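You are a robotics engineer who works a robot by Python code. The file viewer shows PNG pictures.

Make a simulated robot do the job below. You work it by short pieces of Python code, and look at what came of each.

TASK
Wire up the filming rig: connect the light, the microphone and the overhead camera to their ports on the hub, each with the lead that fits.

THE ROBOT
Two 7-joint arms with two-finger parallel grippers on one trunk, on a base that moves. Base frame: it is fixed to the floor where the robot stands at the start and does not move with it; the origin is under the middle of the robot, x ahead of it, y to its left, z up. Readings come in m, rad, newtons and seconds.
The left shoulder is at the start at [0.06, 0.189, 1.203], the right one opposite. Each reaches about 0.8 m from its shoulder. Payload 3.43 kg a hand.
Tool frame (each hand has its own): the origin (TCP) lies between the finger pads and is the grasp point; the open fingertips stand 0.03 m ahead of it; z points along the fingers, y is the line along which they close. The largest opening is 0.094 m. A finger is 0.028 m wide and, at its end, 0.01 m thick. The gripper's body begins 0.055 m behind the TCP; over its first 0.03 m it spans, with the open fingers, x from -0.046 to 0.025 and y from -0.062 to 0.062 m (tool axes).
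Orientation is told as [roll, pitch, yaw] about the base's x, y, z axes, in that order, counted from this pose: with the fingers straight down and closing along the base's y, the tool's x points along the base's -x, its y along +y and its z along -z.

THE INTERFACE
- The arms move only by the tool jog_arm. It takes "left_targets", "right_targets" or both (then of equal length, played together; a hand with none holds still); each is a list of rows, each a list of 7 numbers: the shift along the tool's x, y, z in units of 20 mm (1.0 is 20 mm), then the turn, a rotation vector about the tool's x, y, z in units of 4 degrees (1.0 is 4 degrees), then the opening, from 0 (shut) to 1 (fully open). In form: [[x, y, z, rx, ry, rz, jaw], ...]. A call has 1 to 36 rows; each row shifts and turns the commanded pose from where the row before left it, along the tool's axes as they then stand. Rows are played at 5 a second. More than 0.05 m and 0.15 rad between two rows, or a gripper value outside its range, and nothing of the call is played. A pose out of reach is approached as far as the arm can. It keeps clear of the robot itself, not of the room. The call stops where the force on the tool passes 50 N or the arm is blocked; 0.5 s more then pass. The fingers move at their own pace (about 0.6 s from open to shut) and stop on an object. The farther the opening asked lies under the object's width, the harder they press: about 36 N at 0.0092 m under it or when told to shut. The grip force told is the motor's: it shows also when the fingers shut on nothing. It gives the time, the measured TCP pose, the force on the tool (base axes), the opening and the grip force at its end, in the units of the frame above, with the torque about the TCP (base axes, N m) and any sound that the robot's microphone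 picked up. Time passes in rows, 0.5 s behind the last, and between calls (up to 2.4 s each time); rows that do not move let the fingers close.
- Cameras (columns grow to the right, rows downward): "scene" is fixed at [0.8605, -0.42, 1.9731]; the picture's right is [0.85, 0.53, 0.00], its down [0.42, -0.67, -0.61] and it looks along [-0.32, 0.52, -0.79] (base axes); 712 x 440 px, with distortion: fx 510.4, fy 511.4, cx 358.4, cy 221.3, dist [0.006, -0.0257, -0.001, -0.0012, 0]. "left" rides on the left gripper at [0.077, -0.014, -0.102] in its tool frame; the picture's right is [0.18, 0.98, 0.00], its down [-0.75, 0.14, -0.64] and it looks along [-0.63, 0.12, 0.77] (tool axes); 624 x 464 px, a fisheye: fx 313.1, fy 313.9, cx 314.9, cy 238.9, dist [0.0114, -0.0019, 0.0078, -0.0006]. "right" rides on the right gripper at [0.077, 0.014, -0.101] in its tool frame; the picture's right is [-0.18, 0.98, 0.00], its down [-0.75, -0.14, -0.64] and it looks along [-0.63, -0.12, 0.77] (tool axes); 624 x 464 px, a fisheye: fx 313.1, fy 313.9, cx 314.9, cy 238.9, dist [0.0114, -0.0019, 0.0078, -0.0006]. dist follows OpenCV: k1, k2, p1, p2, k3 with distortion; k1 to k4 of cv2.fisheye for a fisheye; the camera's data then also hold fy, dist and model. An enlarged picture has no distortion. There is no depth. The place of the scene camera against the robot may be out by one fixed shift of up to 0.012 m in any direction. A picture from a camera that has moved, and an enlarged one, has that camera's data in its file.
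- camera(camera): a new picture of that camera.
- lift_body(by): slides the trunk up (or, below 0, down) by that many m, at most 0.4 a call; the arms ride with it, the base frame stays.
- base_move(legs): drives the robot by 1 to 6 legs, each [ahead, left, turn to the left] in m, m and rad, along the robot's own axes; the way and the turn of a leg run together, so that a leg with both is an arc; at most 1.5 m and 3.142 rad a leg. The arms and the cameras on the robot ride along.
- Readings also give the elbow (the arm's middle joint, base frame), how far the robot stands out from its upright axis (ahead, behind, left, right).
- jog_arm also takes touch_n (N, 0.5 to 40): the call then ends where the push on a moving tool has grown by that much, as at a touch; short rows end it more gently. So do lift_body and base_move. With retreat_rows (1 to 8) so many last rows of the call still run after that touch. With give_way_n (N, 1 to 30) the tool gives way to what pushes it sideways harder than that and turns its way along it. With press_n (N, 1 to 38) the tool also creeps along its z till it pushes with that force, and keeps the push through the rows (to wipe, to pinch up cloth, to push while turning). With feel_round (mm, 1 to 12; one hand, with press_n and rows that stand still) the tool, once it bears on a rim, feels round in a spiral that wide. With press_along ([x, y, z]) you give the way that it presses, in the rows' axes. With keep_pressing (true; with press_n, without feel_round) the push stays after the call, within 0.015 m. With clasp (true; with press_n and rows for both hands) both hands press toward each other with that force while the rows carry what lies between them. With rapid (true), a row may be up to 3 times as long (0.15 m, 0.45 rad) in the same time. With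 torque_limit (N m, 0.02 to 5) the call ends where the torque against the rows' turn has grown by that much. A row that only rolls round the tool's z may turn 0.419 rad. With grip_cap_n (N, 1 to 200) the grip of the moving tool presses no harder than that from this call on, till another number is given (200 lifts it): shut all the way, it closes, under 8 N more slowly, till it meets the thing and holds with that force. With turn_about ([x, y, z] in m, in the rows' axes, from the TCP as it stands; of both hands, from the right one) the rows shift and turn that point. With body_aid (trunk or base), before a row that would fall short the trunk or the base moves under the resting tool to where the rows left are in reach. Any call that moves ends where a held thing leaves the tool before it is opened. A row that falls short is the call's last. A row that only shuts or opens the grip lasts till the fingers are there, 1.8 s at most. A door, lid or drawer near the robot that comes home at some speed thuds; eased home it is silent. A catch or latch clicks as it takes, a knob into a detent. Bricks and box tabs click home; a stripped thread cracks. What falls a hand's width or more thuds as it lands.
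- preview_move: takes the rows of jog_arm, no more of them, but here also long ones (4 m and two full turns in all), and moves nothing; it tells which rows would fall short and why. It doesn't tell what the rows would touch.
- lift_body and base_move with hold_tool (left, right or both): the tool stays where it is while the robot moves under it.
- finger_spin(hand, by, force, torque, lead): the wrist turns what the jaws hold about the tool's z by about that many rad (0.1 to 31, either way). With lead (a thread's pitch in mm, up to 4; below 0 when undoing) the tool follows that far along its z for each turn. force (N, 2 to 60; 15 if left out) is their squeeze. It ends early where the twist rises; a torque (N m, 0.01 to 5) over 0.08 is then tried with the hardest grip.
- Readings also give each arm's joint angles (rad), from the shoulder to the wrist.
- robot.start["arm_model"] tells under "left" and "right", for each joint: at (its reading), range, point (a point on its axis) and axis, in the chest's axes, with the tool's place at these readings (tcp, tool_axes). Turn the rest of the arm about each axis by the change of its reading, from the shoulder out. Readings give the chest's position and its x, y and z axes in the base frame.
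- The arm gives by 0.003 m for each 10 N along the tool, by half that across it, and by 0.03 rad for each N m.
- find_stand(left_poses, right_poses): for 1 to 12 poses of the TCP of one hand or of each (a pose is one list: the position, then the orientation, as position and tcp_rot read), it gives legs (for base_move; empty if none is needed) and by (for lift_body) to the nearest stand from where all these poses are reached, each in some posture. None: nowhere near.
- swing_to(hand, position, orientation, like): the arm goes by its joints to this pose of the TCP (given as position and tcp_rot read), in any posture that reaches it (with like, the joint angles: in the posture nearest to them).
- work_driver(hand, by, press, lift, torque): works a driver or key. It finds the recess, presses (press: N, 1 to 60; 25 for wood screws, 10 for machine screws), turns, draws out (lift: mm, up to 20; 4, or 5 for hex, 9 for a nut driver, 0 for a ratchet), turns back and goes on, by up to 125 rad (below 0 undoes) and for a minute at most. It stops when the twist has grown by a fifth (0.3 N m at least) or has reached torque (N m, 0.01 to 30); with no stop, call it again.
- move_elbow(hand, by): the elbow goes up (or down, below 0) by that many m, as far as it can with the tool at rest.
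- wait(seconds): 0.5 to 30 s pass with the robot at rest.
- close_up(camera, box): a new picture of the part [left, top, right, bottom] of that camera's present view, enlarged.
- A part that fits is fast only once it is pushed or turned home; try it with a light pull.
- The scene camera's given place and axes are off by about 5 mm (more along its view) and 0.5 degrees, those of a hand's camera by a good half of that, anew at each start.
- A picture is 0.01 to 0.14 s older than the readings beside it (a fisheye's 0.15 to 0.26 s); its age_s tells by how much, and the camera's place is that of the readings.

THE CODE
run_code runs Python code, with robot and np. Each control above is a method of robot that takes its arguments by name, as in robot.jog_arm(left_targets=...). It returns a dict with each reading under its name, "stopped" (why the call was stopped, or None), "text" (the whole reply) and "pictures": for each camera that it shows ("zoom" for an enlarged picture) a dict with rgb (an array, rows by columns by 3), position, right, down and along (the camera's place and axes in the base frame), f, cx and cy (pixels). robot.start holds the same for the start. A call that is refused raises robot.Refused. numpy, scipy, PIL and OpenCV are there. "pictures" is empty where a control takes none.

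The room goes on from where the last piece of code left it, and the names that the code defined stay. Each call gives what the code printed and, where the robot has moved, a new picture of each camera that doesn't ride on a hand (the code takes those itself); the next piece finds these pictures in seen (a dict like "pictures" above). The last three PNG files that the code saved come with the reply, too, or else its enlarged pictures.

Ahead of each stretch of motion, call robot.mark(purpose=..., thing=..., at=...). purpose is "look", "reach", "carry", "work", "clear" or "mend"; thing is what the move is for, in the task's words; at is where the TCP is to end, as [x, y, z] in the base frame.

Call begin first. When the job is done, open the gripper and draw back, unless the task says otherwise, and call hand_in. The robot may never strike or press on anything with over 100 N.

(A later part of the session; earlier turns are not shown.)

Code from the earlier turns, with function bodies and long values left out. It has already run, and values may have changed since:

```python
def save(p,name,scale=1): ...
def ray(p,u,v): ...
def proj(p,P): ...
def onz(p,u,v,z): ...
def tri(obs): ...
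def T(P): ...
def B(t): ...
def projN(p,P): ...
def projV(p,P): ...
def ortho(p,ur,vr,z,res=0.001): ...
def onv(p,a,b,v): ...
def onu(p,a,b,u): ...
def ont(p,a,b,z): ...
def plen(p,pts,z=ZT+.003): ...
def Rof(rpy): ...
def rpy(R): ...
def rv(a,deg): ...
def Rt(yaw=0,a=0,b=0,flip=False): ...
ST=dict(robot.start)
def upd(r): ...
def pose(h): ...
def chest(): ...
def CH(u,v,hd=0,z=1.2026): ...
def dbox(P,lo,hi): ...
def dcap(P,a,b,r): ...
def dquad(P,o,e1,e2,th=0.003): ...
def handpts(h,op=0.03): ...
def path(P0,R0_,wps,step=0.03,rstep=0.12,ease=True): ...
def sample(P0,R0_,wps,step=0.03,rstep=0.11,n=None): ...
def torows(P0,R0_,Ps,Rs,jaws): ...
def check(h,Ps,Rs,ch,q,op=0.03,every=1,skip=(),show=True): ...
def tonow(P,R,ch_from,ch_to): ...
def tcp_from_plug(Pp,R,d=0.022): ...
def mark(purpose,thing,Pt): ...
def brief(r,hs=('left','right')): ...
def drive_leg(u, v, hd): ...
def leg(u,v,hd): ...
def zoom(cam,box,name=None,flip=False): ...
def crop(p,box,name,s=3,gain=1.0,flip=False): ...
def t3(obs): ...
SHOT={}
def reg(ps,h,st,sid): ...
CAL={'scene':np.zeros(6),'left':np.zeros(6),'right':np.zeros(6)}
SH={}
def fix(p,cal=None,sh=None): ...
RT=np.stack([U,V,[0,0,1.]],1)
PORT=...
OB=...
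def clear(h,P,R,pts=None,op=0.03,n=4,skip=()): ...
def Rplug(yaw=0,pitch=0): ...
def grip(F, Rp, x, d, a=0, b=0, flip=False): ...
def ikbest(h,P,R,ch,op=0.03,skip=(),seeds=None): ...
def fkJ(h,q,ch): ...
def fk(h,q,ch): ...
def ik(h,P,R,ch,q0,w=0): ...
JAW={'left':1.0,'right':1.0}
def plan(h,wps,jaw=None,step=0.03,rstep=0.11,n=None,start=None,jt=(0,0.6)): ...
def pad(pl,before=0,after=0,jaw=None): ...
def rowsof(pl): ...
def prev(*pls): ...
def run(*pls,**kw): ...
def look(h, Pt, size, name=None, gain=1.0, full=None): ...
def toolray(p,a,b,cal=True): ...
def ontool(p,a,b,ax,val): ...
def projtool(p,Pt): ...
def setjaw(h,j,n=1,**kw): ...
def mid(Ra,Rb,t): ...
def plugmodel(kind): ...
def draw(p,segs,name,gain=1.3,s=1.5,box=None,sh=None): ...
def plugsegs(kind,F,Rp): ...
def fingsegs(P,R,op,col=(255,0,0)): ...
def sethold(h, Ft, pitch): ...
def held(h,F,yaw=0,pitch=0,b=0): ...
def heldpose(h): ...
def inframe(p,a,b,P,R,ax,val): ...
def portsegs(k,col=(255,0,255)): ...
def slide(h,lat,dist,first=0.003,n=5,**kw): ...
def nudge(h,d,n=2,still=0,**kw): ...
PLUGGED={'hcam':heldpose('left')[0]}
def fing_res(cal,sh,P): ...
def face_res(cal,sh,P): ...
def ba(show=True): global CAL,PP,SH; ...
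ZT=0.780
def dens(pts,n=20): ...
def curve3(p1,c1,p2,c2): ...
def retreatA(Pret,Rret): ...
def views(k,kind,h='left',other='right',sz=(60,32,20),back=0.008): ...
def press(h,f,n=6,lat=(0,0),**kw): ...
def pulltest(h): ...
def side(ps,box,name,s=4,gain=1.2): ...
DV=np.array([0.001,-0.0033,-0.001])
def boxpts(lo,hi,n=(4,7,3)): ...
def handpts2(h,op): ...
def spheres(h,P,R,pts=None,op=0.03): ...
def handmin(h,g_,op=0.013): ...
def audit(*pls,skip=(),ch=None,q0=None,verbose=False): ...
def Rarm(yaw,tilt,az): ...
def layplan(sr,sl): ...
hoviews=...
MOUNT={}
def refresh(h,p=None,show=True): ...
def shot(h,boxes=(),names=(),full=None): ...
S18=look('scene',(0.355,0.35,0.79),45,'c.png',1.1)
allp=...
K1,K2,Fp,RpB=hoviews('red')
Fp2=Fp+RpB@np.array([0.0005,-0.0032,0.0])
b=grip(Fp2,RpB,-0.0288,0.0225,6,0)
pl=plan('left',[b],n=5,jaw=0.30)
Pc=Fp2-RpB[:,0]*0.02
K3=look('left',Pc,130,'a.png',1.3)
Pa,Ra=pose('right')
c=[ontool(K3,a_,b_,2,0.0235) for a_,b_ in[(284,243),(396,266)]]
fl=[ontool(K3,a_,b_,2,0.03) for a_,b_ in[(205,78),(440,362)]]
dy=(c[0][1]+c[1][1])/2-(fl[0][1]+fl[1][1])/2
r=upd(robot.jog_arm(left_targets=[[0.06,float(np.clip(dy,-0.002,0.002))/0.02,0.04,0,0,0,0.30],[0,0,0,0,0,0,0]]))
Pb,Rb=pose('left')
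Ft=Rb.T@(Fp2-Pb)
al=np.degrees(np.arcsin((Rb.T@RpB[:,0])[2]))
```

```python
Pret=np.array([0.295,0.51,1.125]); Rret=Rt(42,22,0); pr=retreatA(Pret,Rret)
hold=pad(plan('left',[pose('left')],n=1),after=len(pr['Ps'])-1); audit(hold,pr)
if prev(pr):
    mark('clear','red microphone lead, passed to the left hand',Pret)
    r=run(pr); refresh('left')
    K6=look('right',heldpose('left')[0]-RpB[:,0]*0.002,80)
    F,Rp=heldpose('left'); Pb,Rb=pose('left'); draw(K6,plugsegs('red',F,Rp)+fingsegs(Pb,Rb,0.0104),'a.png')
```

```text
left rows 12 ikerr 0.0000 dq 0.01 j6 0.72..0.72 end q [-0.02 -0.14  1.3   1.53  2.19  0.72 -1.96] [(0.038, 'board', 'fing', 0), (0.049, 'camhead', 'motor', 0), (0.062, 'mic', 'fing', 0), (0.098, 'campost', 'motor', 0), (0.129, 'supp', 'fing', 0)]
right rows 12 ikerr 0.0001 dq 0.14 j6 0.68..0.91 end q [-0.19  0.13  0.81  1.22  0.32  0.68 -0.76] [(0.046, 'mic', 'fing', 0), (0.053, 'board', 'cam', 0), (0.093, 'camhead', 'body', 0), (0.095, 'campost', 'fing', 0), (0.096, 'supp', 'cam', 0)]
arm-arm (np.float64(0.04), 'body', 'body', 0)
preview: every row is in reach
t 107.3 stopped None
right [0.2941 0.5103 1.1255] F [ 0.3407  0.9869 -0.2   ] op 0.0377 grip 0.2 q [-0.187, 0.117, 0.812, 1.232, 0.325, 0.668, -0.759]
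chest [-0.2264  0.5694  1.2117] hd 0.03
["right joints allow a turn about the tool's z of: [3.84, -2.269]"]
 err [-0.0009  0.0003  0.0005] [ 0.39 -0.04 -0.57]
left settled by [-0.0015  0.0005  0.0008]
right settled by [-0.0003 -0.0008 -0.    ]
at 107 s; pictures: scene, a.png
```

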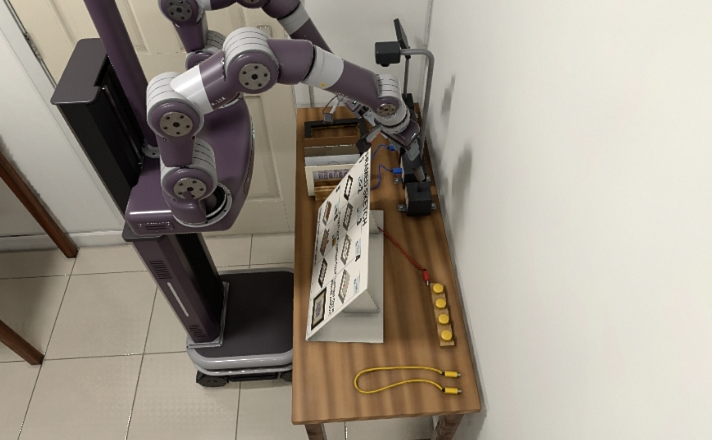

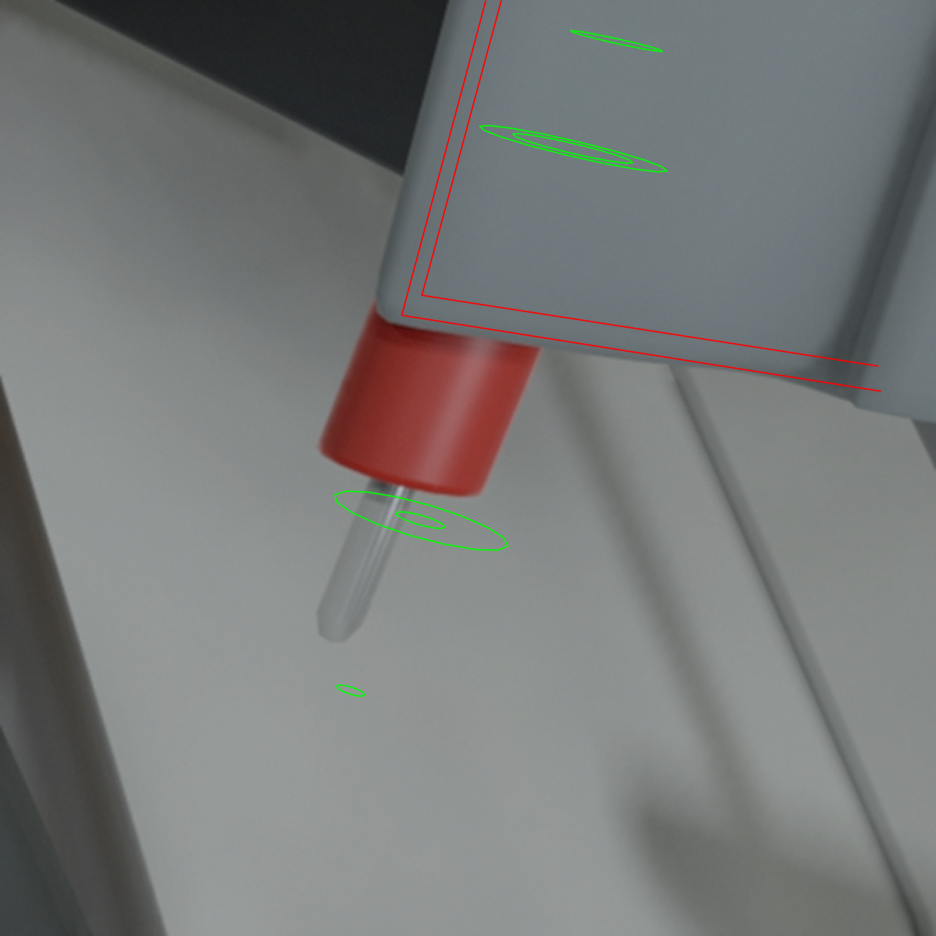

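```python
def seat(p,h,tipedge,frontedge,fr,tip,ys=-0.012):
    P,R=pose(h); s=1.5
    e1=np.array([inframe(p,a_/s,b_/s,P,R,1,ys*0.55) for a_,b_ in tipedge]); e2=np.array([inframe(p,a_/s,b_/s,P,R,1,ys) for a_,b_ in frontedge])
    f=np.array([inframe(p,a_/s,b_/s,P,R,1,0) for a_,b_ in fr]).mean(0); t=inframe(p,tip[0]/s,tip[1]/s,P,R,1,0)
    off=np.array([e2[:,0].mean()+0.014,0,e1[:,2].mean()-0.03]); print(e1,e2,'off',off); f-=off; t-=off
    al=np.degrees(np.arctan2(t[2]-f[2],f[0]-t[0])); print('front',f,'tip',t,'lean',al); return f,t,al
f,t,al=seat(K6,'left',[(446,0),(380,270)],[(440,333),(660,364)],[(320,446),(482,490)],(332,641))
sethold('left',(f[0],0,f[2]),6.5)
pre=held('left',PORT['hmic']-[0.014+0.006,0,0])
wps=[held('left',(0.29,0.70,1.03),12,25,45),held('left',(0.293,0.77,0.96),5,8,38),held('left',(0.30,0.838,0.88),0,0,14),pre]
pl=plan('left',wps,step=0.028,rstep=0.1); audit(pl,skip=('table','boxes')); prev(pl)
```

```text
[[ 0.0075 -0.0066  0.0324]
 [-0.0111 -0.0066  0.0321]] [[-0.014  -0.012   0.0268]
 [-0.0137 -0.012   0.0131]] off [0.0001 0.     0.0023]
front [-0.026   0.      0.0256] tip [-0.04   0.     0.027] lean 5.831136885563677
left rows 16 ikerr 0.0001 dq 0.17 j6 0.33..0.80 end q [ 0.23  0.96  0.53  1.21  0.08  0.33 -0.3 ] [(0.024, 'plugs', 'fing', 14), (0.042, 'board', 'fing', 0), (0.044, 'frame', 'fing', 15), (0.047, 'rack', 'cam', 15), (0.051, 'camhead', 'motor', 0)]
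preview: every row is in reach
at 107 s; pictures: scene
```

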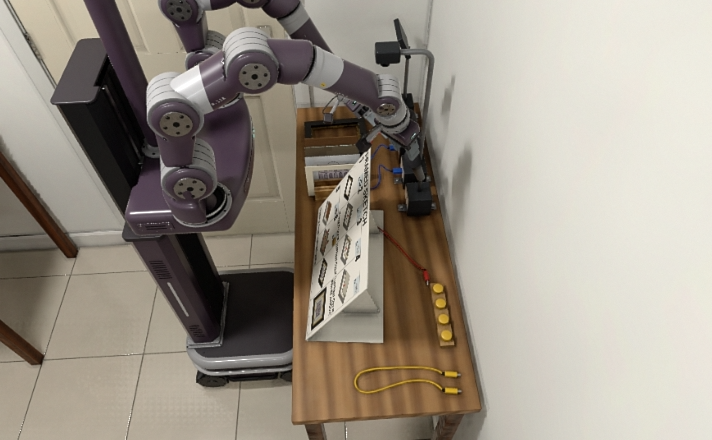

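```python
for k,n in dict(mic='pm',cam='pc',hcam='phc',hmic='phm',hlight='phl',light='pl').items(): PORT[k]=np.array([0.3297,T(PP[n])[1]+0.0003,0.8256])
def views(k,kind,h='left',other='right',sz=(80,32,20),back=0.008):
    Pt=PORT[k]-[back,0,0]; out=[look(h,Pt,sz[0]),look(other,Pt,sz[1]),look('scene',Pt,sz[2])]
    F,Rp=heldpose(h); print('front-port',F-PORT[k],'axis',Rp[:,0]); segs=plugsegs(kind,F,Rp)+portsegs(k)
    for p,n in zip(out,('a.png','b.png','c.png')): draw(p,segs,n,1.5 if n!='c.png' else 1.2,1.3)
    return out
mark('carry','red microphone lead, first plug, to the hub MIC port',pre[0])
r=run(pl); M1=views('hmic','red',back=0.01)
```

```text
t 111.0 stopped None
left [0.2833 0.8567 0.8472] F [-0.6622  0.107  -0.7   ] op 0.0104 grip 36.0 q [0.22, 0.927, 0.557, 1.211, 0.059, 0.333, -0.276]
chest [-0.2263  0.5714  1.2057] hd 0.03
["left joints allow a turn about the tool's z of: [2.618, -3.316]"]
 err [ 0.0023 -0.0008 -0.001 ] [ 0.28  0.14 -0.02]
left settled by [-0.0022 -0.0002 -0.0012]
right settled by [0.0001 0.0005 0.0006]
front-port [-0.02   -0.0004 -0.0021] axis [ 1.      0.0009 -0.0034]
at 111 s; pictures: scene, a.png, b.png, c.png
```

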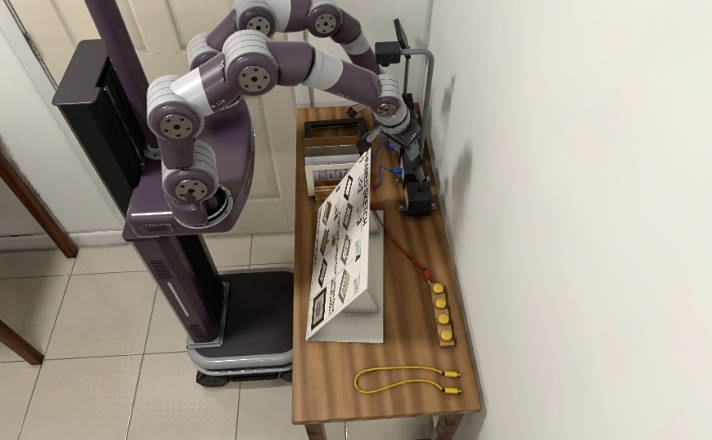

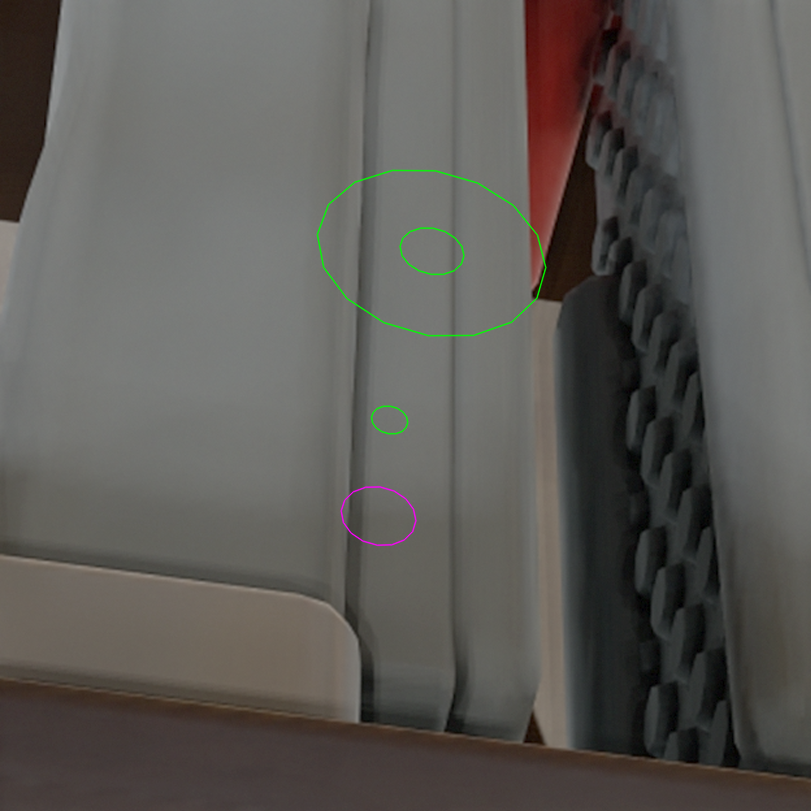

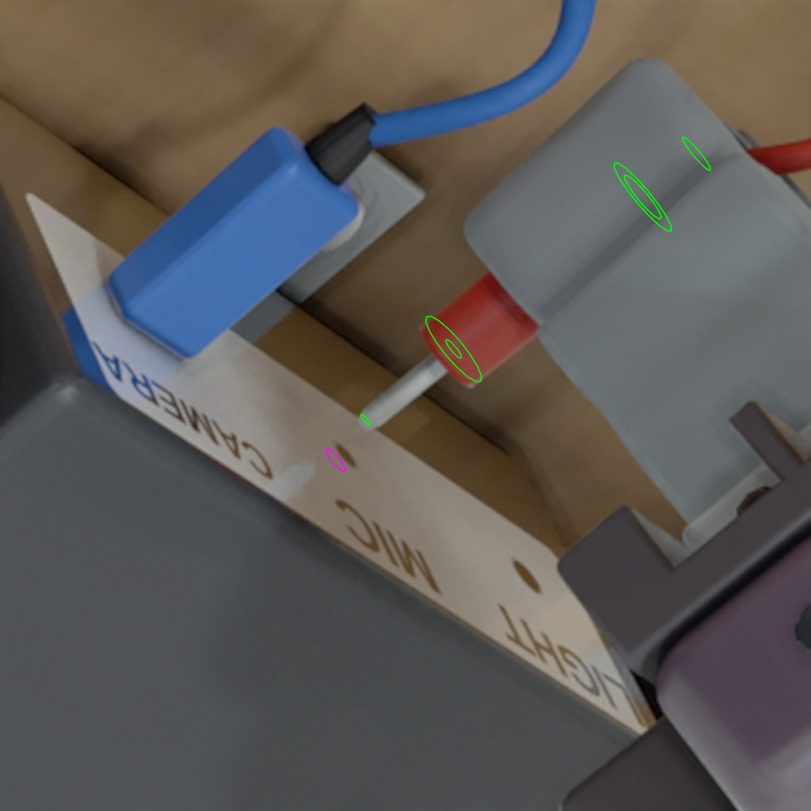

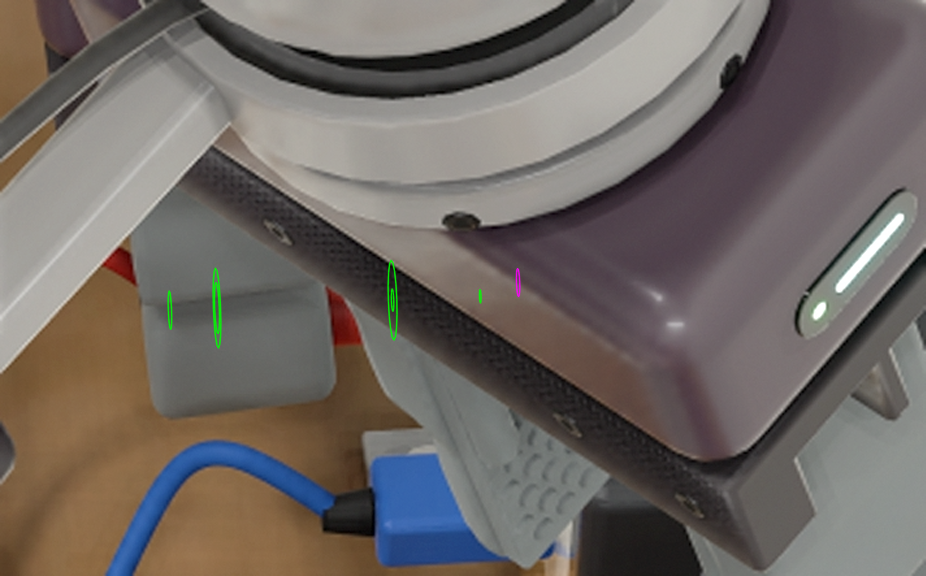

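```python
M2=look('left',PORT['hlight']+[0,-0.005,0],90); draw(M2,portsegs('hlight'),'a.png',1.5,1.3)
M3=look('left',PORT['hcam']-[0.012,0,0],110); draw(M3,plugsegs('blue',PORT['hcam'],np.eye(3)),'b.png',1.5,1.3)
```

```text
at 111 s; pictures: a.png, b.png
```

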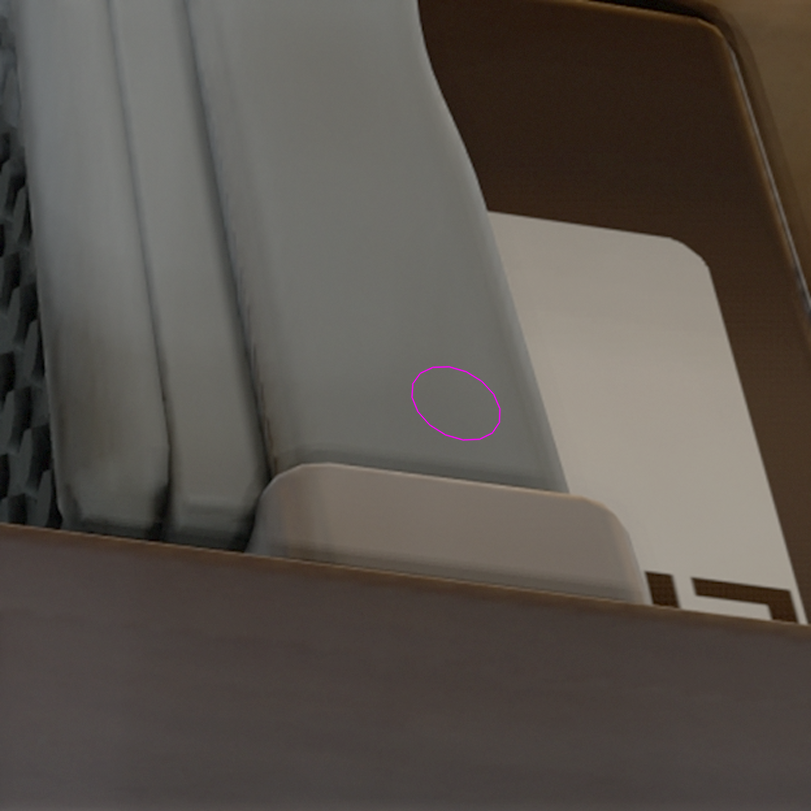

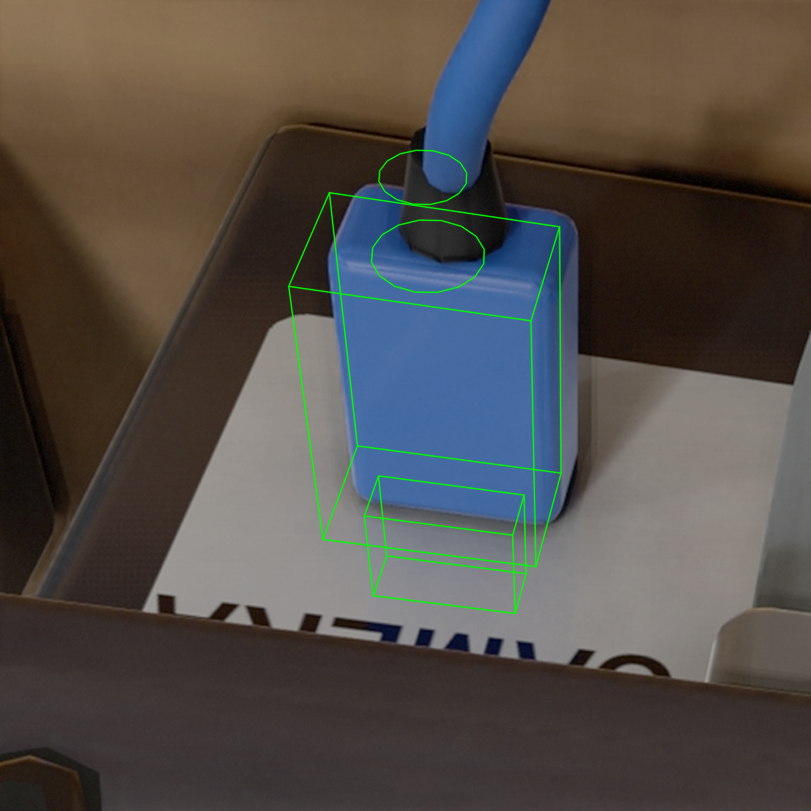

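```python
mark('work','red microphone lead into the hub MIC port',held('left',PORT['hmic'])[0])
r=nudge('left',(0.0035,0.0014,0.0011),2)
M4=look('right',PORT['hmic']-[0.004,0,0],22); M5=look('left',PORT['hcam']-[0.012,0,0],110)
F,Rp=heldpose('left'); print(F-PORT['hmic'])
draw(M4,plugsegs('red',F,Rp)+portsegs('hmic'),'a.png',1.5,1.3); draw(M5,plugsegs('blue',PORT['hcam'],np.eye(3)),'b.png',1.5,1.3)
```

```text
t 111.6 stopped None
left [0.2863 0.8573 0.8464] F [ 0.0357  0.2207 -0.6   ] op 0.0104 grip 36.1 q [0.223, 0.935, 0.548, 1.199, 0.059, 0.347, -0.279]
chest [-0.2263  0.5714  1.2057] hd 0.02
["left joints allow a turn about the tool's z of: [2.618, -3.316]"]
moved [0.0052 0.0008 0.0004] front [0.315  0.8574 0.8238]
right settled by [0.0001 0.0004 0.0007]
left settled by [-0.0024  0.0009  0.    ]
[-0.0172  0.0013 -0.0019]
at 112 s; pictures: scene, a.png, b.png
```

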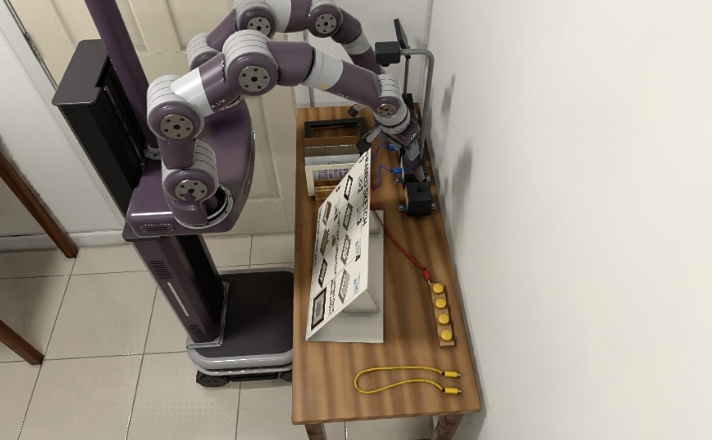

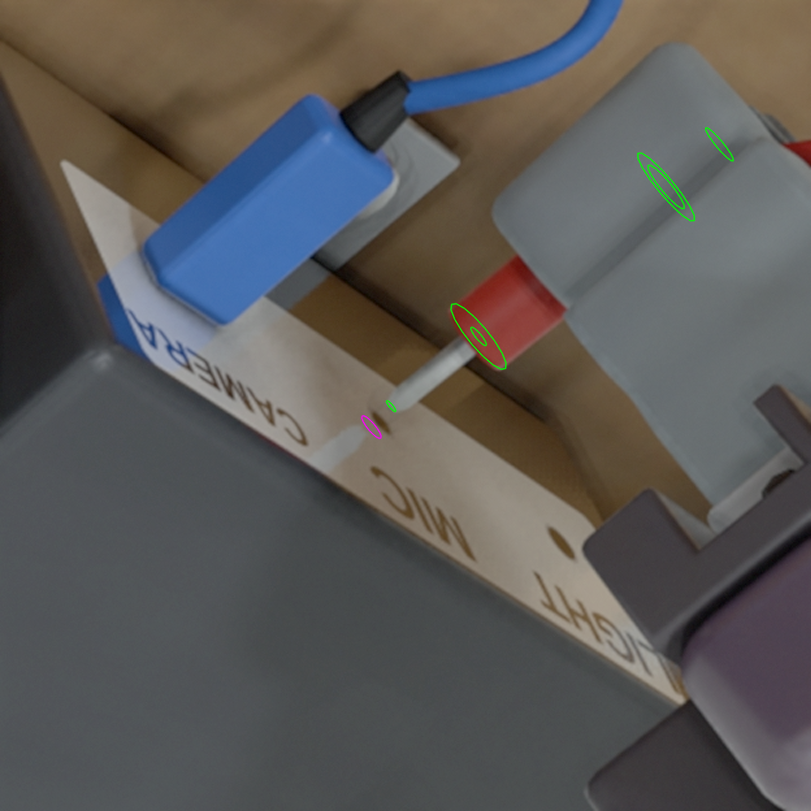

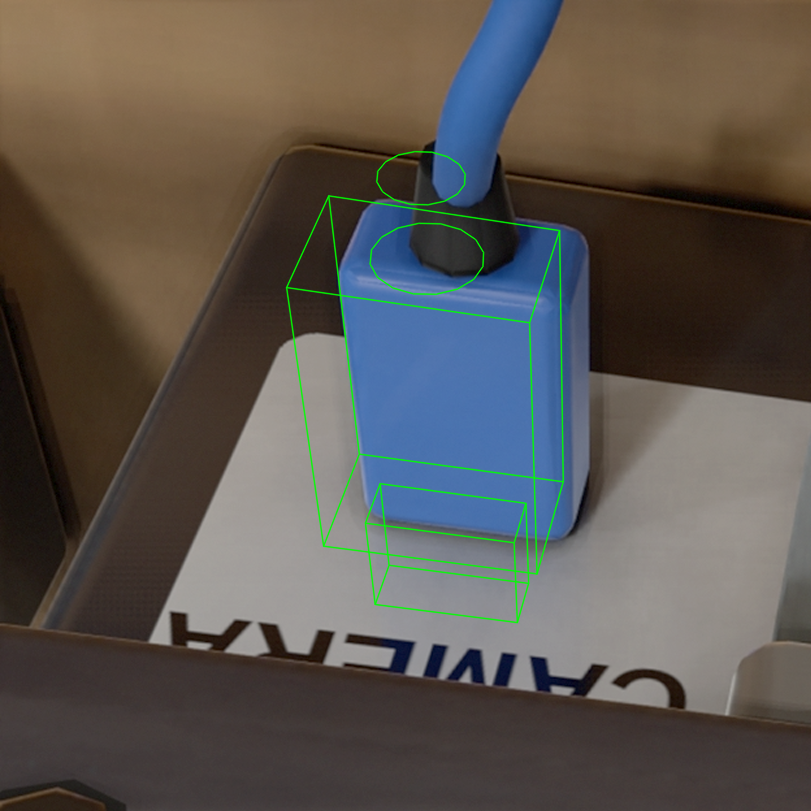

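```python
r=slide('left',(0.0008,0.0),0.0125,first=0.0012,n=5,touch_n=6)
M6=look('right',PORT['hmic']-[0.004,0,0],22,'a.png',1.5)
```

```text
t 113.2 stopped stopped in row 5 (left hand): the force on the tool changed by as much as was asked; the commanded pose now lies on the row's line, as far along as the tool got
left [0.2883 0.8581 0.8467] F [-0.0388 -1.081  -0.9   ] op 0.0104 grip 35.8 q [0.223, 0.944, 0.539, 1.187, 0.061, 0.36, -0.283]
chest [-0.2264  0.5712  1.2056] hd 0.02
["left joints allow a turn about the tool's z of: [2.618, -3.316]", "stopped in row 5 (left hand): the force on the tool changed by as much as was asked; the commanded pose now lies on the row's line, as far along as the tool got"]
 err [-0.0082 -0.0008  0.0003] [-0.03 -0.26 -0.15]
moved [ 0.0043 -0.      0.0003] front [0.3169 0.8582 0.8242] torque [-0.0639 -0.0033 -0.04  ]
at 113 s; pictures: scene, a.png
```

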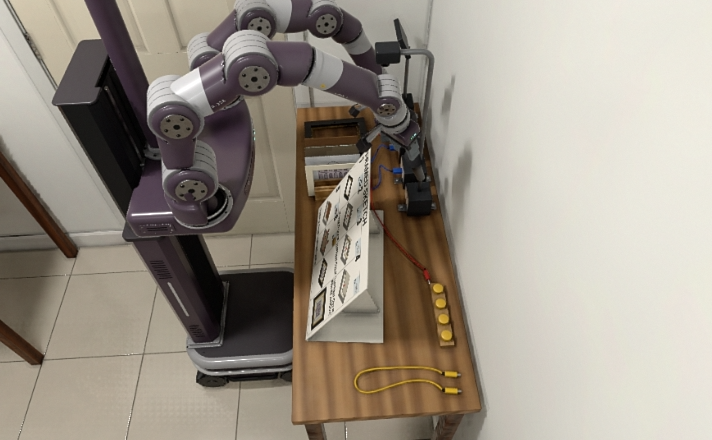

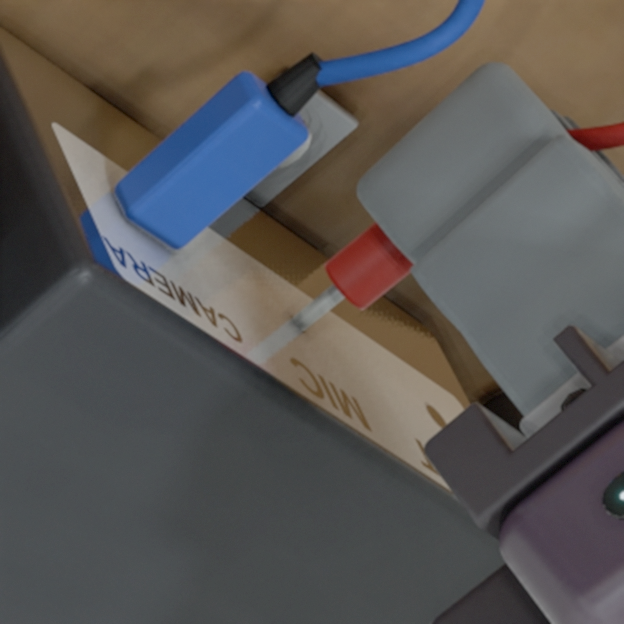

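```python
r=press('left',18,3,feel_round=2)
M7=look('right',PORT['hmic']-[0.004,0,0],22,'a.png',1.5); M8=look('left',PORT['hmic']-[0.025,0,0],110,'b.png',1.5); print(heldpose('left')[0]-PORT['hmic'])
```

```text
t 116.4 stopped stopped in row 3 (left hand): it sank and bears again, or is held from two sides; the commanded pose is now the measured one
left [0.3009 0.8581 0.8493] F [-3.5221  0.0708  0.6   ] op 0.0104 grip 36.0 q [0.208, 1.016, 0.473, 1.105, 0.007, 0.487, -0.209]
chest [-0.2266  0.5713  1.2056] hd 0.02
["left joints allow a turn about the tool's z of: [2.793, -3.142]", 'the left tool went since the first touch: [0.0086, 0.0057, 0.0013]', 'heard: snap', 'stopped in row 3 (left hand): it sank and bears again, or is held from two sides; the commanded pose is now the measured one']
moved [ 0.0127 -0.      0.0026] front [0.3284 0.8585 0.8253] torque [-0.0081  0.0058 -0.05  ]
right settled by [0.0001 0.0005 0.0007]
left settled by [ 0.0011 -0.0013 -0.0014]
[-0.0003  0.0002 -0.0018]
at 116 s; pictures: scene, a.png, b.png
```

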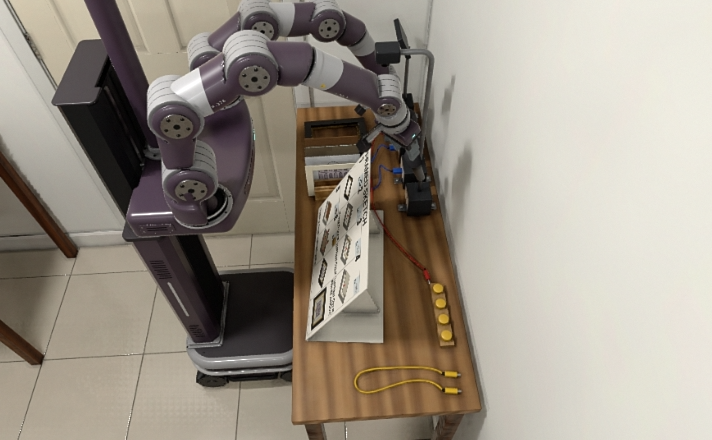

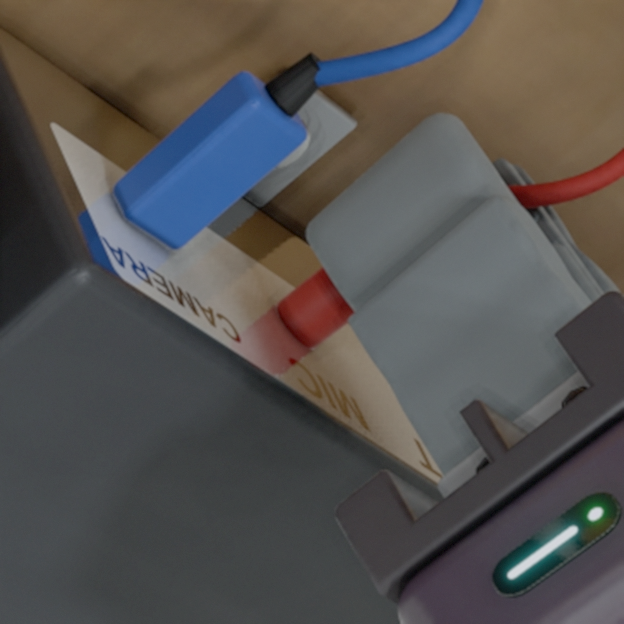

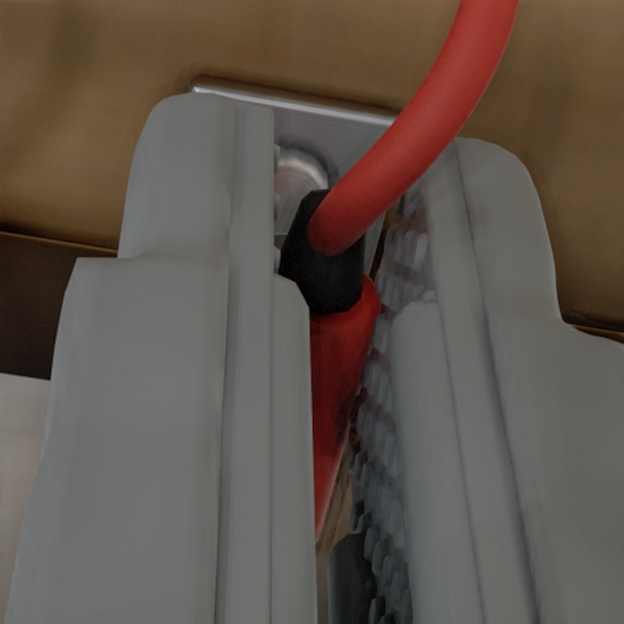

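```python
r=nudge('left',(-0.0025,0,0),3,2)
PLUGGED['hmic']=heldpose('left')[0]
S19=look('scene',(0.355,0.35,0.79),45,'a.png',1.1); M9=look('right',PORT['hmic']-[0.004,0,0],22,'b.png',1.5)
q=fix(S18); fr=ont(q,372,258,0.786); re=ont(q,354,172,0.786); print(fr,re,ont(q,381,302,0.786),np.degrees(np.arctan2(*(fr-re)[1::-1])))
for z in(0.788,0.792): print(z,ont(q,399,290,z),ont(q,526,282,z))
print('knob',ont(q,478,337,0.806),np.linalg.norm(ont(q,428,340,0.806)-ont(q,528,335,0.806)))
```

```text
t 117.4 stopped None
left [0.3008 0.8582 0.849 ] F [ 3.0972 -1.8595  0.8   ] op 0.0104 grip 36.0 q [0.211, 1.007, 0.482, 1.115, 0.014, 0.471, -0.216]
chest [-0.2254  0.5704  1.2063] hd 0.02
["left joints allow a turn about the tool's z of: [2.793, -3.142]"]
moved [-0.0013  0.0014  0.0011] front [0.3284 0.8585 0.8252]
right settled by [0.0009 0.0008 0.0009]
[0.3579 0.3419 0.786 ] [0.3569 0.3695 0.786 ] [0.3584 0.328  0.786 ] -87.9462158936228
0.788 [0.3634 0.3303 0.788 ] [0.3982 0.3305 0.788 ]
0.792 [0.3626 0.328  0.792 ] [0.3973 0.3282 0.792 ]
knob [0.3787 0.3043 0.806 ] 0.026688120804486577
at 117 s; pictures: scene, a.png, b.png
```

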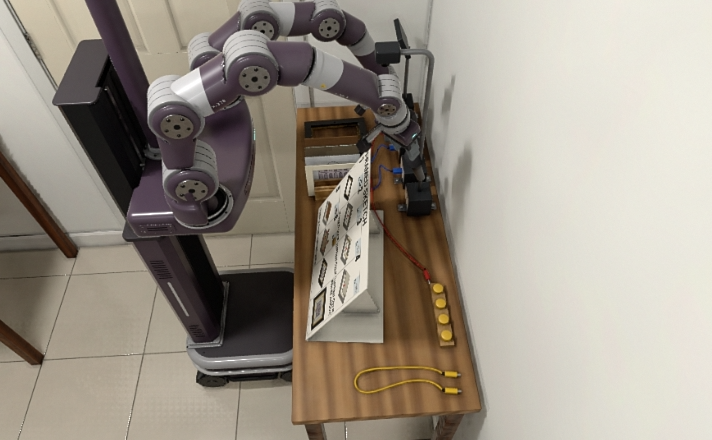

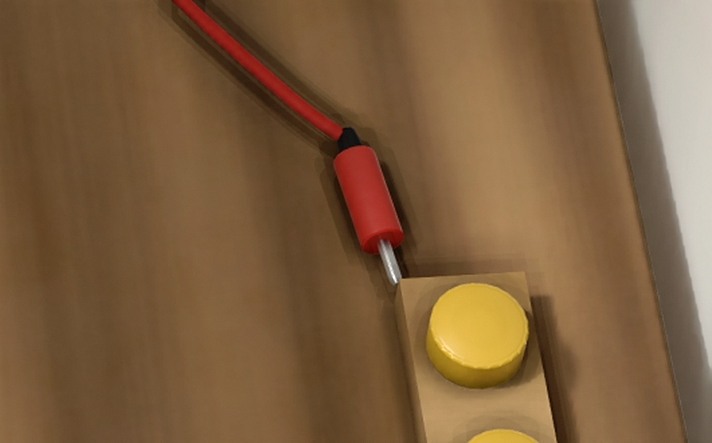

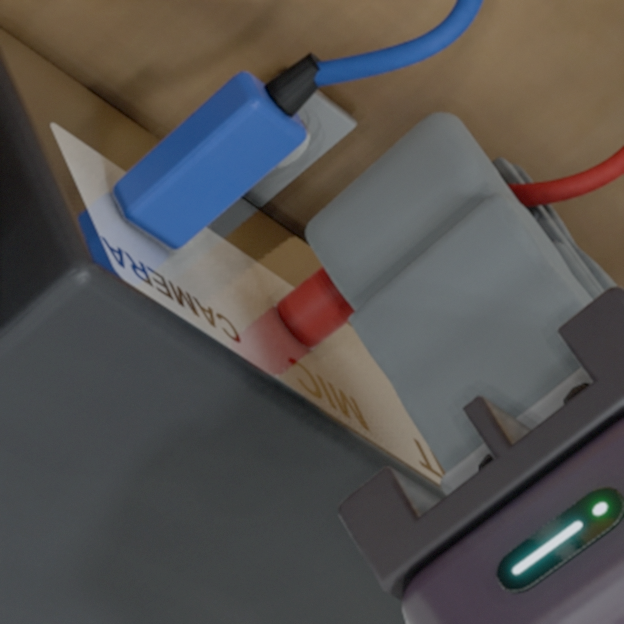

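```python
q=fix(S19); fr=ont(q,384,240,0.786); re=ont(q,355,155,0.786); yawr=np.degrees(np.arctan2(*(fr-re)[1::-1])); print(fr,re,yawr)
OB['knobs']=lambda P:np.minimum(dbox(P,(0.362,0.15,ZT),(0.399,0.33,0.792)),dbox(P,(0.364,0.16,ZT),(0.394,0.319,0.81)))
ch2=CH(-0.11,0.375,0,1.206); c0=chest()
res=[]
for al in(-11,-10,-9,-8):
  for be in(-58,-56,-54,-52):
    gx=-(0.0142+0.044*np.tan(np.radians(-al))+0.0025)
    gs=[grip(PORT['mic']-[d,0,0],np.eye(3),gx,0.0265,al,be) for d in(0,0.018)]
    x=ikbest('right',*gs[0],ch2,0.013,('boxes',),seeds=[[-0.4,1.3,0.1,1.3,1.3,0.8,-1.0]])
    if not x: continue
    q_,e,er=ik('right',*gs[1],ch2,x[0][1]); c=clear('right',*gs[1],fk('right',q_,ch2)[2],0.013,2,('boxes',))
    print(al,be,round(gx,4),x[0][1],x[0][0][:2],c[:2])
WATCH=(np.array([0.19,0.83,1.03]),Rt(-35,18))
cam=WATCH[0]+WATCH[1]@MOUNT['left'][0]; d=WATCH[1].T@(PORT['mic']-cam); print(cam,np.degrees(np.arctan2(-d[0],d[2])),np.degrees(np.arctan2(d[1],np.hypot(d[0],d[2]))))
Pl,Rl=pose('left')
pl=plan('left',[(Pl+[-0.003,0.0,0.04],Rl),(np.array([0.265,0.862,0.96]),mid(Rl,WATCH[1],0.35)),WATCH],step=0.03); pl['J'][:]=0.33; JAW['left']=0.33; pl=pad(pl,before=2); pl['J'][6:]=0.45; JAW['left']=0
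audit(pl,skip=('table','plugs')); prev(pl)
ql=pl['q']; qr=np.array(ST['right_joint angles'])
for t in np.linspace(0,1,6):
    ch=CH(*(c0[0][:2]+t*(ch2[0][:2]-c0[0][:2])),0,1.206); ql,e,_=ik('left',*WATCH,ch,ql); qr,e2,_=ik('right',*pose('right'),ch,qr)
    print(ql.round(2),'%.3f'%e,clear('left',*WATCH,fk('left',ql,ch)[2],0.04,1),qr.round(2),'%.3f'%e2,clear('right',*pose('right'),fk('right',qr,ch)[2],0.04,1))
```

```text
[0.3616 0.3443 0.786 ] [0.3576 0.3719 0.786 ] -81.6816497268832
-11 -56 -0.0253 [-0.51  1.5   0.05  1.18  1.56  0.93 -0.94] [(0.023, 'mic', 'body'), (0.03, 'supp', 'cam')] [(0.016, 'supp', 'cam'), (0.03, 'table', 'fing')]
-11 -54 -0.0253 [-0.52  1.46  0.09  1.16  1.53  0.9  -0.9 ] [(0.02, 'mic', 'body'), (0.03, 'supp', 'cam')] [(0.015, 'supp', 'cam'), (0.03, 'table', 'fing')]
-11 -52 -0.0253 [-0.53  1.45  0.09  1.17  1.5   0.87 -0.87] [(0.017, 'mic', 'body'), (0.029, 'supp', 'cam')] [(0.014, 'supp', 'cam'), (0.028, 'mic', 'body')]
-10 -56 -0.0245 [-0.51  1.47  0.11  1.16  1.58  0.92 -0.96] [(0.023, 'mic', 'body'), (0.028, 'supp', 'cam')] [(0.014, 'supp', 'cam'), (0.03, 'table', 'fing')]
-10 -54 -0.0245 [-0.52  1.45  0.1   1.17  1.56  0.89 -0.93] [(0.02, 'mic', 'body'), (0.028, 'supp', 'cam')] [(0.013, 'supp', 'cam'), (0.03, 'table', 'fing')]
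-10 -52 -0.0245 [-0.53  1.44  0.1   1.18  1.53  0.86 -0.89] [(0.018, 'mic', 'body'), (0.027, 'supp', 'cam')] [(0.012, 'supp', 'cam'), (0.029, 'mic', 'body')]
-9 -56 -0.0237 [-0.51  1.46  0.12  1.18  1.61  0.91 -0.99] [(0.024, 'mic', 'body'), (0.026, 'supp', 'cam')] [(0.012, 'supp', 'cam'), (0.03, 'table', 'fing')]
-9 -54 -0.0237 [-0.52  1.44  0.11  1.19  1.59  0.88 -0.96] [(0.021, 'mic', 'body'), (0.026, 'supp', 'cam')] [(0.011, 'supp', 'cam'), (0.03, 'table', 'fing')]
-9 -52 -0.0237 [-0.53  1.43  0.11  1.2   1.56  0.85 -0.92] [(0.018, 'mic', 'body'), (0.025, 'supp', 'cam')] [(0.01, 'supp', 'cam'), (0.03, 'mic', 'body')]
-8 -58 -0.0229 [-0.51  1.31  0.5   0.89  1.61  0.93 -0.96] [(0.025, 'supp', 'cam'), (0.027, 'mic', 'body')] [(0.012, 'supp', 'cam'), (0.03, 'table', 'fing')]
-8 -56 -0.0229 [-0.52  1.44  0.13  1.19  1.64  0.9  -1.01] [(0.025, 'mic', 'body'), (0.025, 'supp', 'cam')] [(0.01, 'supp', 'cam'), (0.03, 'table', 'fing')]
-8 -54 -0.0229 [-0.53  1.43  0.12  1.2   1.62  0.87 -0.98] [(0.022, 'mic', 'body'), (0.024, 'supp', 'cam')] [(0.009, 'supp', 'cam'), (0.031, 'table', 'fing')]
-8 -52 -0.0229 [-0.53  1.42  0.12  1.21  1.6   0.84 -0.95] [(0.019, 'mic', 'body'), (0.023, 'supp', 'cam')] [(0.008, 'supp', 'cam'), (0.03, 'mic', 'body')]
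[0.096  0.8782 1.1028] 33.78916720693242 -12.035696436854469
left rows 12 ikerr 0.0000 dq 0.21 j6 0.41..0.50 end q [ 0.34  0.07  0.81  1.73  0.65  0.43 -1.53] [(0.012, 'boxes', 'fing', 0), (0.05, 'rack', 'cam', 0), (0.052, 'light', 'fore', 4), (0.06, 'frame', 'fing', 0), (0.065, 'camhead', 'elbow', 0)]
preview: every row is in reach
[ 0.34  0.07  0.81  1.73  0.65  0.43 -1.53] 0.000 [(0.09, 'rack', 'fing')] [-0.19  0.12  0.81  1.21  0.31  0.69 -0.75] 0.000 [(0.075, 'board', 'fing')]
[ 0.48  0.04  0.84  1.73  0.65  0.47 -1.66] 0.000 [(0.09, 'rack', 'fing')] [-0.3   0.07  0.83  1.27  0.27  0.64 -0.62] 0.000 [(0.075, 'board', 'fing')]
[ 0.62  0.03  0.86  1.72  0.63  0.52 -1.78] 0.000 [(0.09, 'rack', 'fing')] [-0.41  0.04  0.83  1.31  0.22  0.6  -0.47] 0.000 [(0.075, 'board', 'fing')]
[ 0.76  0.05  0.86  1.68  0.59  0.57 -1.87] 0.000 [(0.09, 'rack', 'fing')] [-0.52  0.03  0.83  1.33  0.14  0.58 -0.3 ] 0.000 [(0.075, 'board', 'fing')]
[ 0.89  0.09  0.84  1.63  0.55  0.63 -1.96] 0.000 [(0.09, 'rack', 'fing')] [-0.64  0.04  0.82  1.33  0.07  0.57 -0.13] 0.000 [(0.075, 'board', 'fing')]
[ 1.01  0.14  0.82  1.57  0.5   0.69 -2.02] 0.000 [(0.09, 'rack', 'fing')] [-0.75  0.07  0.8   1.3  -0.01  0.58  0.04] 0.000 [(0.075, 'board', 'fing')]
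at 117 s; pictures: scene
```

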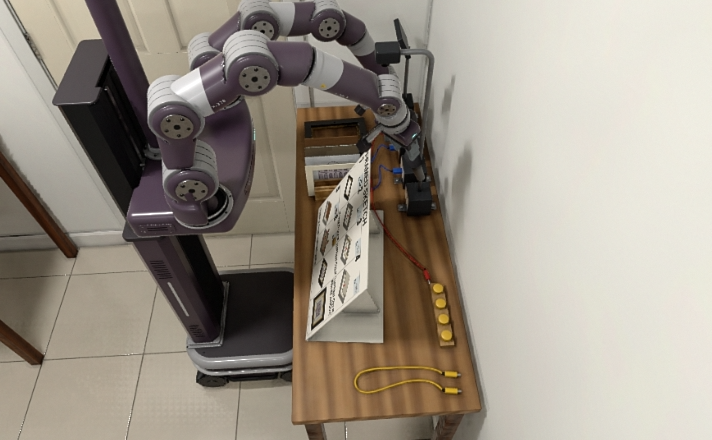

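```python
WATCH=(np.array([0.2,0.815,1.03]),Rt(-35,32))
cam=WATCH[0]+WATCH[1]@MOUNT['left'][0]; d=WATCH[1].T@(PORT['mic']-cam); print(cam,np.degrees(np.arctan2(-d[0],d[2])),np.degrees(np.arctan2(d[1],np.hypot(d[0],d[2]))))
pl=plan('left',[(Pl+[-0.003,0.0,0.04],Rl),(np.array([0.268,0.86,0.96]),mid(Rl,WATCH[1],0.35)),WATCH],step=0.03); pl['J'][:]=0.3; JAW['left']=0.3; pl=pad(pl,before=2); pl['J'][6:]=0.45; JAW['left']=0
pl['P0']=Pl-np.array([0.001,0,0])
audit(pl,skip=('table','plugs')); ok=prev(pl)
ql=pl['q']
for t in np.linspace(0,1,4):
    ch=CH(*(c0[0][:2]+t*(ch2[0][:2]-c0[0][:2])),0,1.206); ql,e,_=ik('left',*WATCH,ch,ql); print(ql.round(2),'%.3f'%e,clear('left',*WATCH,fk('left',ql,ch)[2],0.04,1)); ok=ok and e<0.001 and ql[5]<0.9
if ok:
    mark('clear','red microphone lead, first plug',WATCH[0]); r=run(pl)
    g=grip(fr,Rplug(yawr),-0.0245,0.027,-10)
    mark('reach','red microphone lead, second plug',g[0])
    r=upd(robot.base_move(legs=[leg(-0.11,0.378,0)],hold_tool='both')); brief(r)
    N1=look('left',(0.28,0.68,0.81),200,'a.png',1.4,full='b.png')
```

```text
[0.0941 0.8715 1.0754] 22.479296364059643 -11.697867459056067
left rows 13 ikerr 0.0000 dq 0.28 j6 0.36..0.52 end q [ 0.4  -0.16  1.2   1.54  1.13  0.52 -2.  ] [(0.012, 'boxes', 'fing', 0), (0.05, 'rack', 'cam', 0), (0.054, 'light', 'fore', 4), (0.06, 'frame', 'fing', 0), (0.065, 'camhead', 'elbow', 0)]
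preview: every row is in reach
[ 0.4  -0.16  1.2   1.54  1.12  0.52 -2.  ] 0.000 [(0.088, 'rack', 'fing')]
[ 0.65 -0.16  1.2   1.55  1.01  0.64 -2.12] 0.000 [(0.088, 'rack', 'fing')]
[ 0.89 -0.09  1.16  1.48  0.88  0.76 -2.21] 0.000 [(0.088, 'rack', 'fing')]
[ 1.09  0.03  1.1   1.37  0.75  0.88 -2.26] 0.000 [(0.088, 'rack', 'fing')]
t 120.5 stopped None
left [0.2018 0.8152 1.029 ] F [-0.0843 -0.8018  0.    ] op 0.0424 grip 0.0 q [0.393, -0.178, 1.223, 1.524, 1.121, 0.513, -1.981]
chest [-0.2269  0.571   1.2064] hd 0.03
["left joints allow a turn about the tool's z of: [1.222, -5.585]"]
 err [ 0.0018  0.0002 -0.001 ] [0.16 0.06 0.52]
t 125.8 stopped None
left [0.2031 0.8156 1.0282] F [-0.6752 -0.2533 -0.6   ] op 0.0424 grip 0.0 q [1.086, 0.023, 1.105, 1.389, 0.766, 0.859, -2.269]
right [0.2955 0.5132 1.1252] F [-0.578   0.9088  0.1   ] op 0.0377 grip 0.2 q [-0.752, 0.047, 0.826, 1.306, -0.014, 0.571, 0.04]
chest [-0.109   0.3792  1.2063] hd 0.12
left settled by [-0.0011  0.0008 -0.    ]
at 126 s; pictures: scene, b.png, a.png
```

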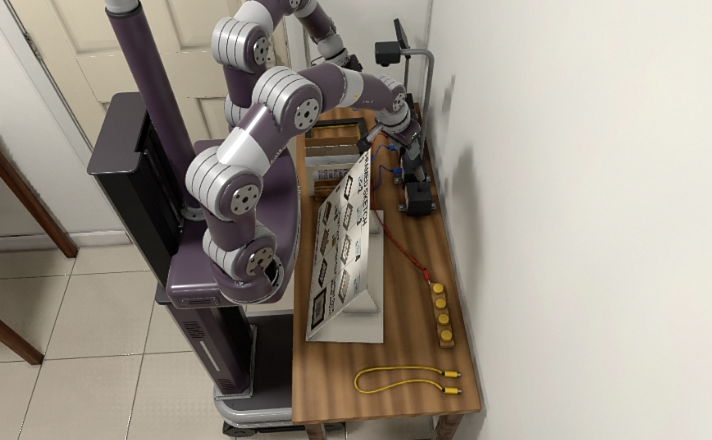

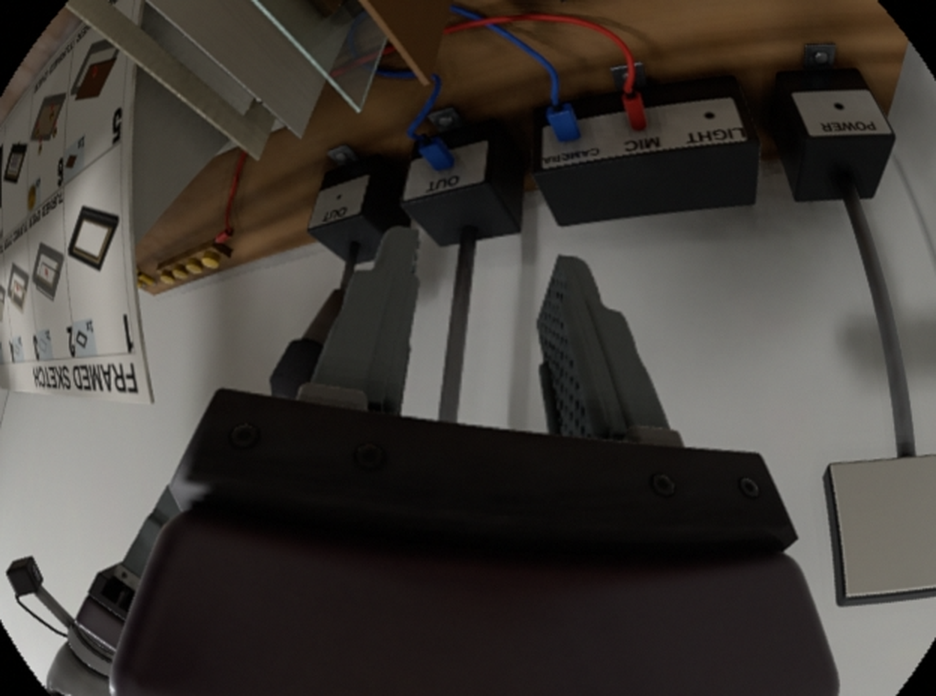

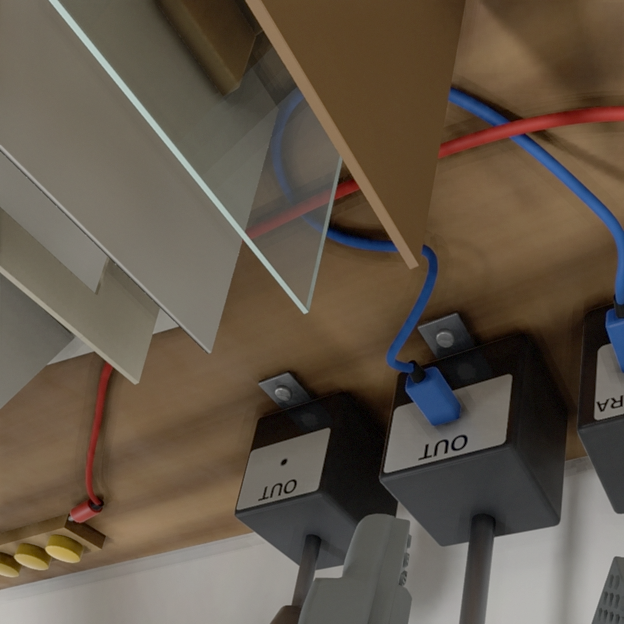

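```python
N2=look('left',(0.215,0.512,0.9),150); segs=[(np.array([0.2453,0.511,0.784]),np.array([0.188,0.516,1.0])),(np.array([0.221,0.596,1.044]),np.array([0.182,0.179,1.044])),(np.array([0.221,0.596,1.044]),np.array([0.072,0.61,0.784]))]
draw(N2,segs,'a.png',1.5,1.3)
N3=look('left',(0.35,0.598,0.93),130); mc=lambda a,b,r:[(np.array(a)+DV+[s*r,0,0],np.array(b)+DV+[s*r,0,0]) for s in(-1,1)]+[(np.array(a)+DV+[0,s*r,0],np.array(b)+DV+[0,s*r,0],(255,0,0)) for s in(-1,1)]
draw(N3,mc((0.364,0.601,0.85),(0.363,0.601,0.9),0.005)+mc((0.361,0.601,0.908),(0.345,0.601,0.96),0.015)+mc((0.339,0.601,0.975),(0.334,0.601,0.995),0.023),'b.png',1.5,1.3)
refresh('right'); pre=(g[0]+[0,0,0.04],g[1])
pr=plan('right',[((0.32,0.42,1.09),Rt(-5,8)),((0.345,0.365,1.0),Rt(-55,-4)),((0.355,0.362,0.91),g[1]),pre],jaw=0.30,step=0.032,rstep=0.125)
audit(pr,skip=('table',)); prev(pr)
p2=plan('right',[g],start=pre,n=4); p2['J'][:]=0.3; audit(p2,q0={'right':pr['q']})
```

```text
right settled by [ 0.0026 -0.0002 -0.001 ]
right rows 22 ikerr 0.0000 dq 0.11 j6 0.54..0.83 end q [-0.32  0.79  0.88  0.93  0.34  0.54  1.45] [(0.028, 'wall', 'body', 21), (0.04, 'knobs', 'fing', 21), (0.079, 'board', 'fing', 0), (0.103, 'mic', 'fing', 0), (0.129, 'supp', 'fing', 0)]
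preview: every row is in reach
right rows 4 ikerr 0.0001 dq 0.05 j6 0.50..0.53 end q [-0.32  0.93  0.86  0.85  0.36  0.5   1.43] [(0.001, 'table', 'fing', 3), (0.026, 'knobs', 'fing', 2), (0.028, 'wall', 'body', 0), (0.091, 'board', 'fore', 3), (0.123, 'supp', 'body', 3)]
at 126 s; pictures: scene, a.png, b.png
```

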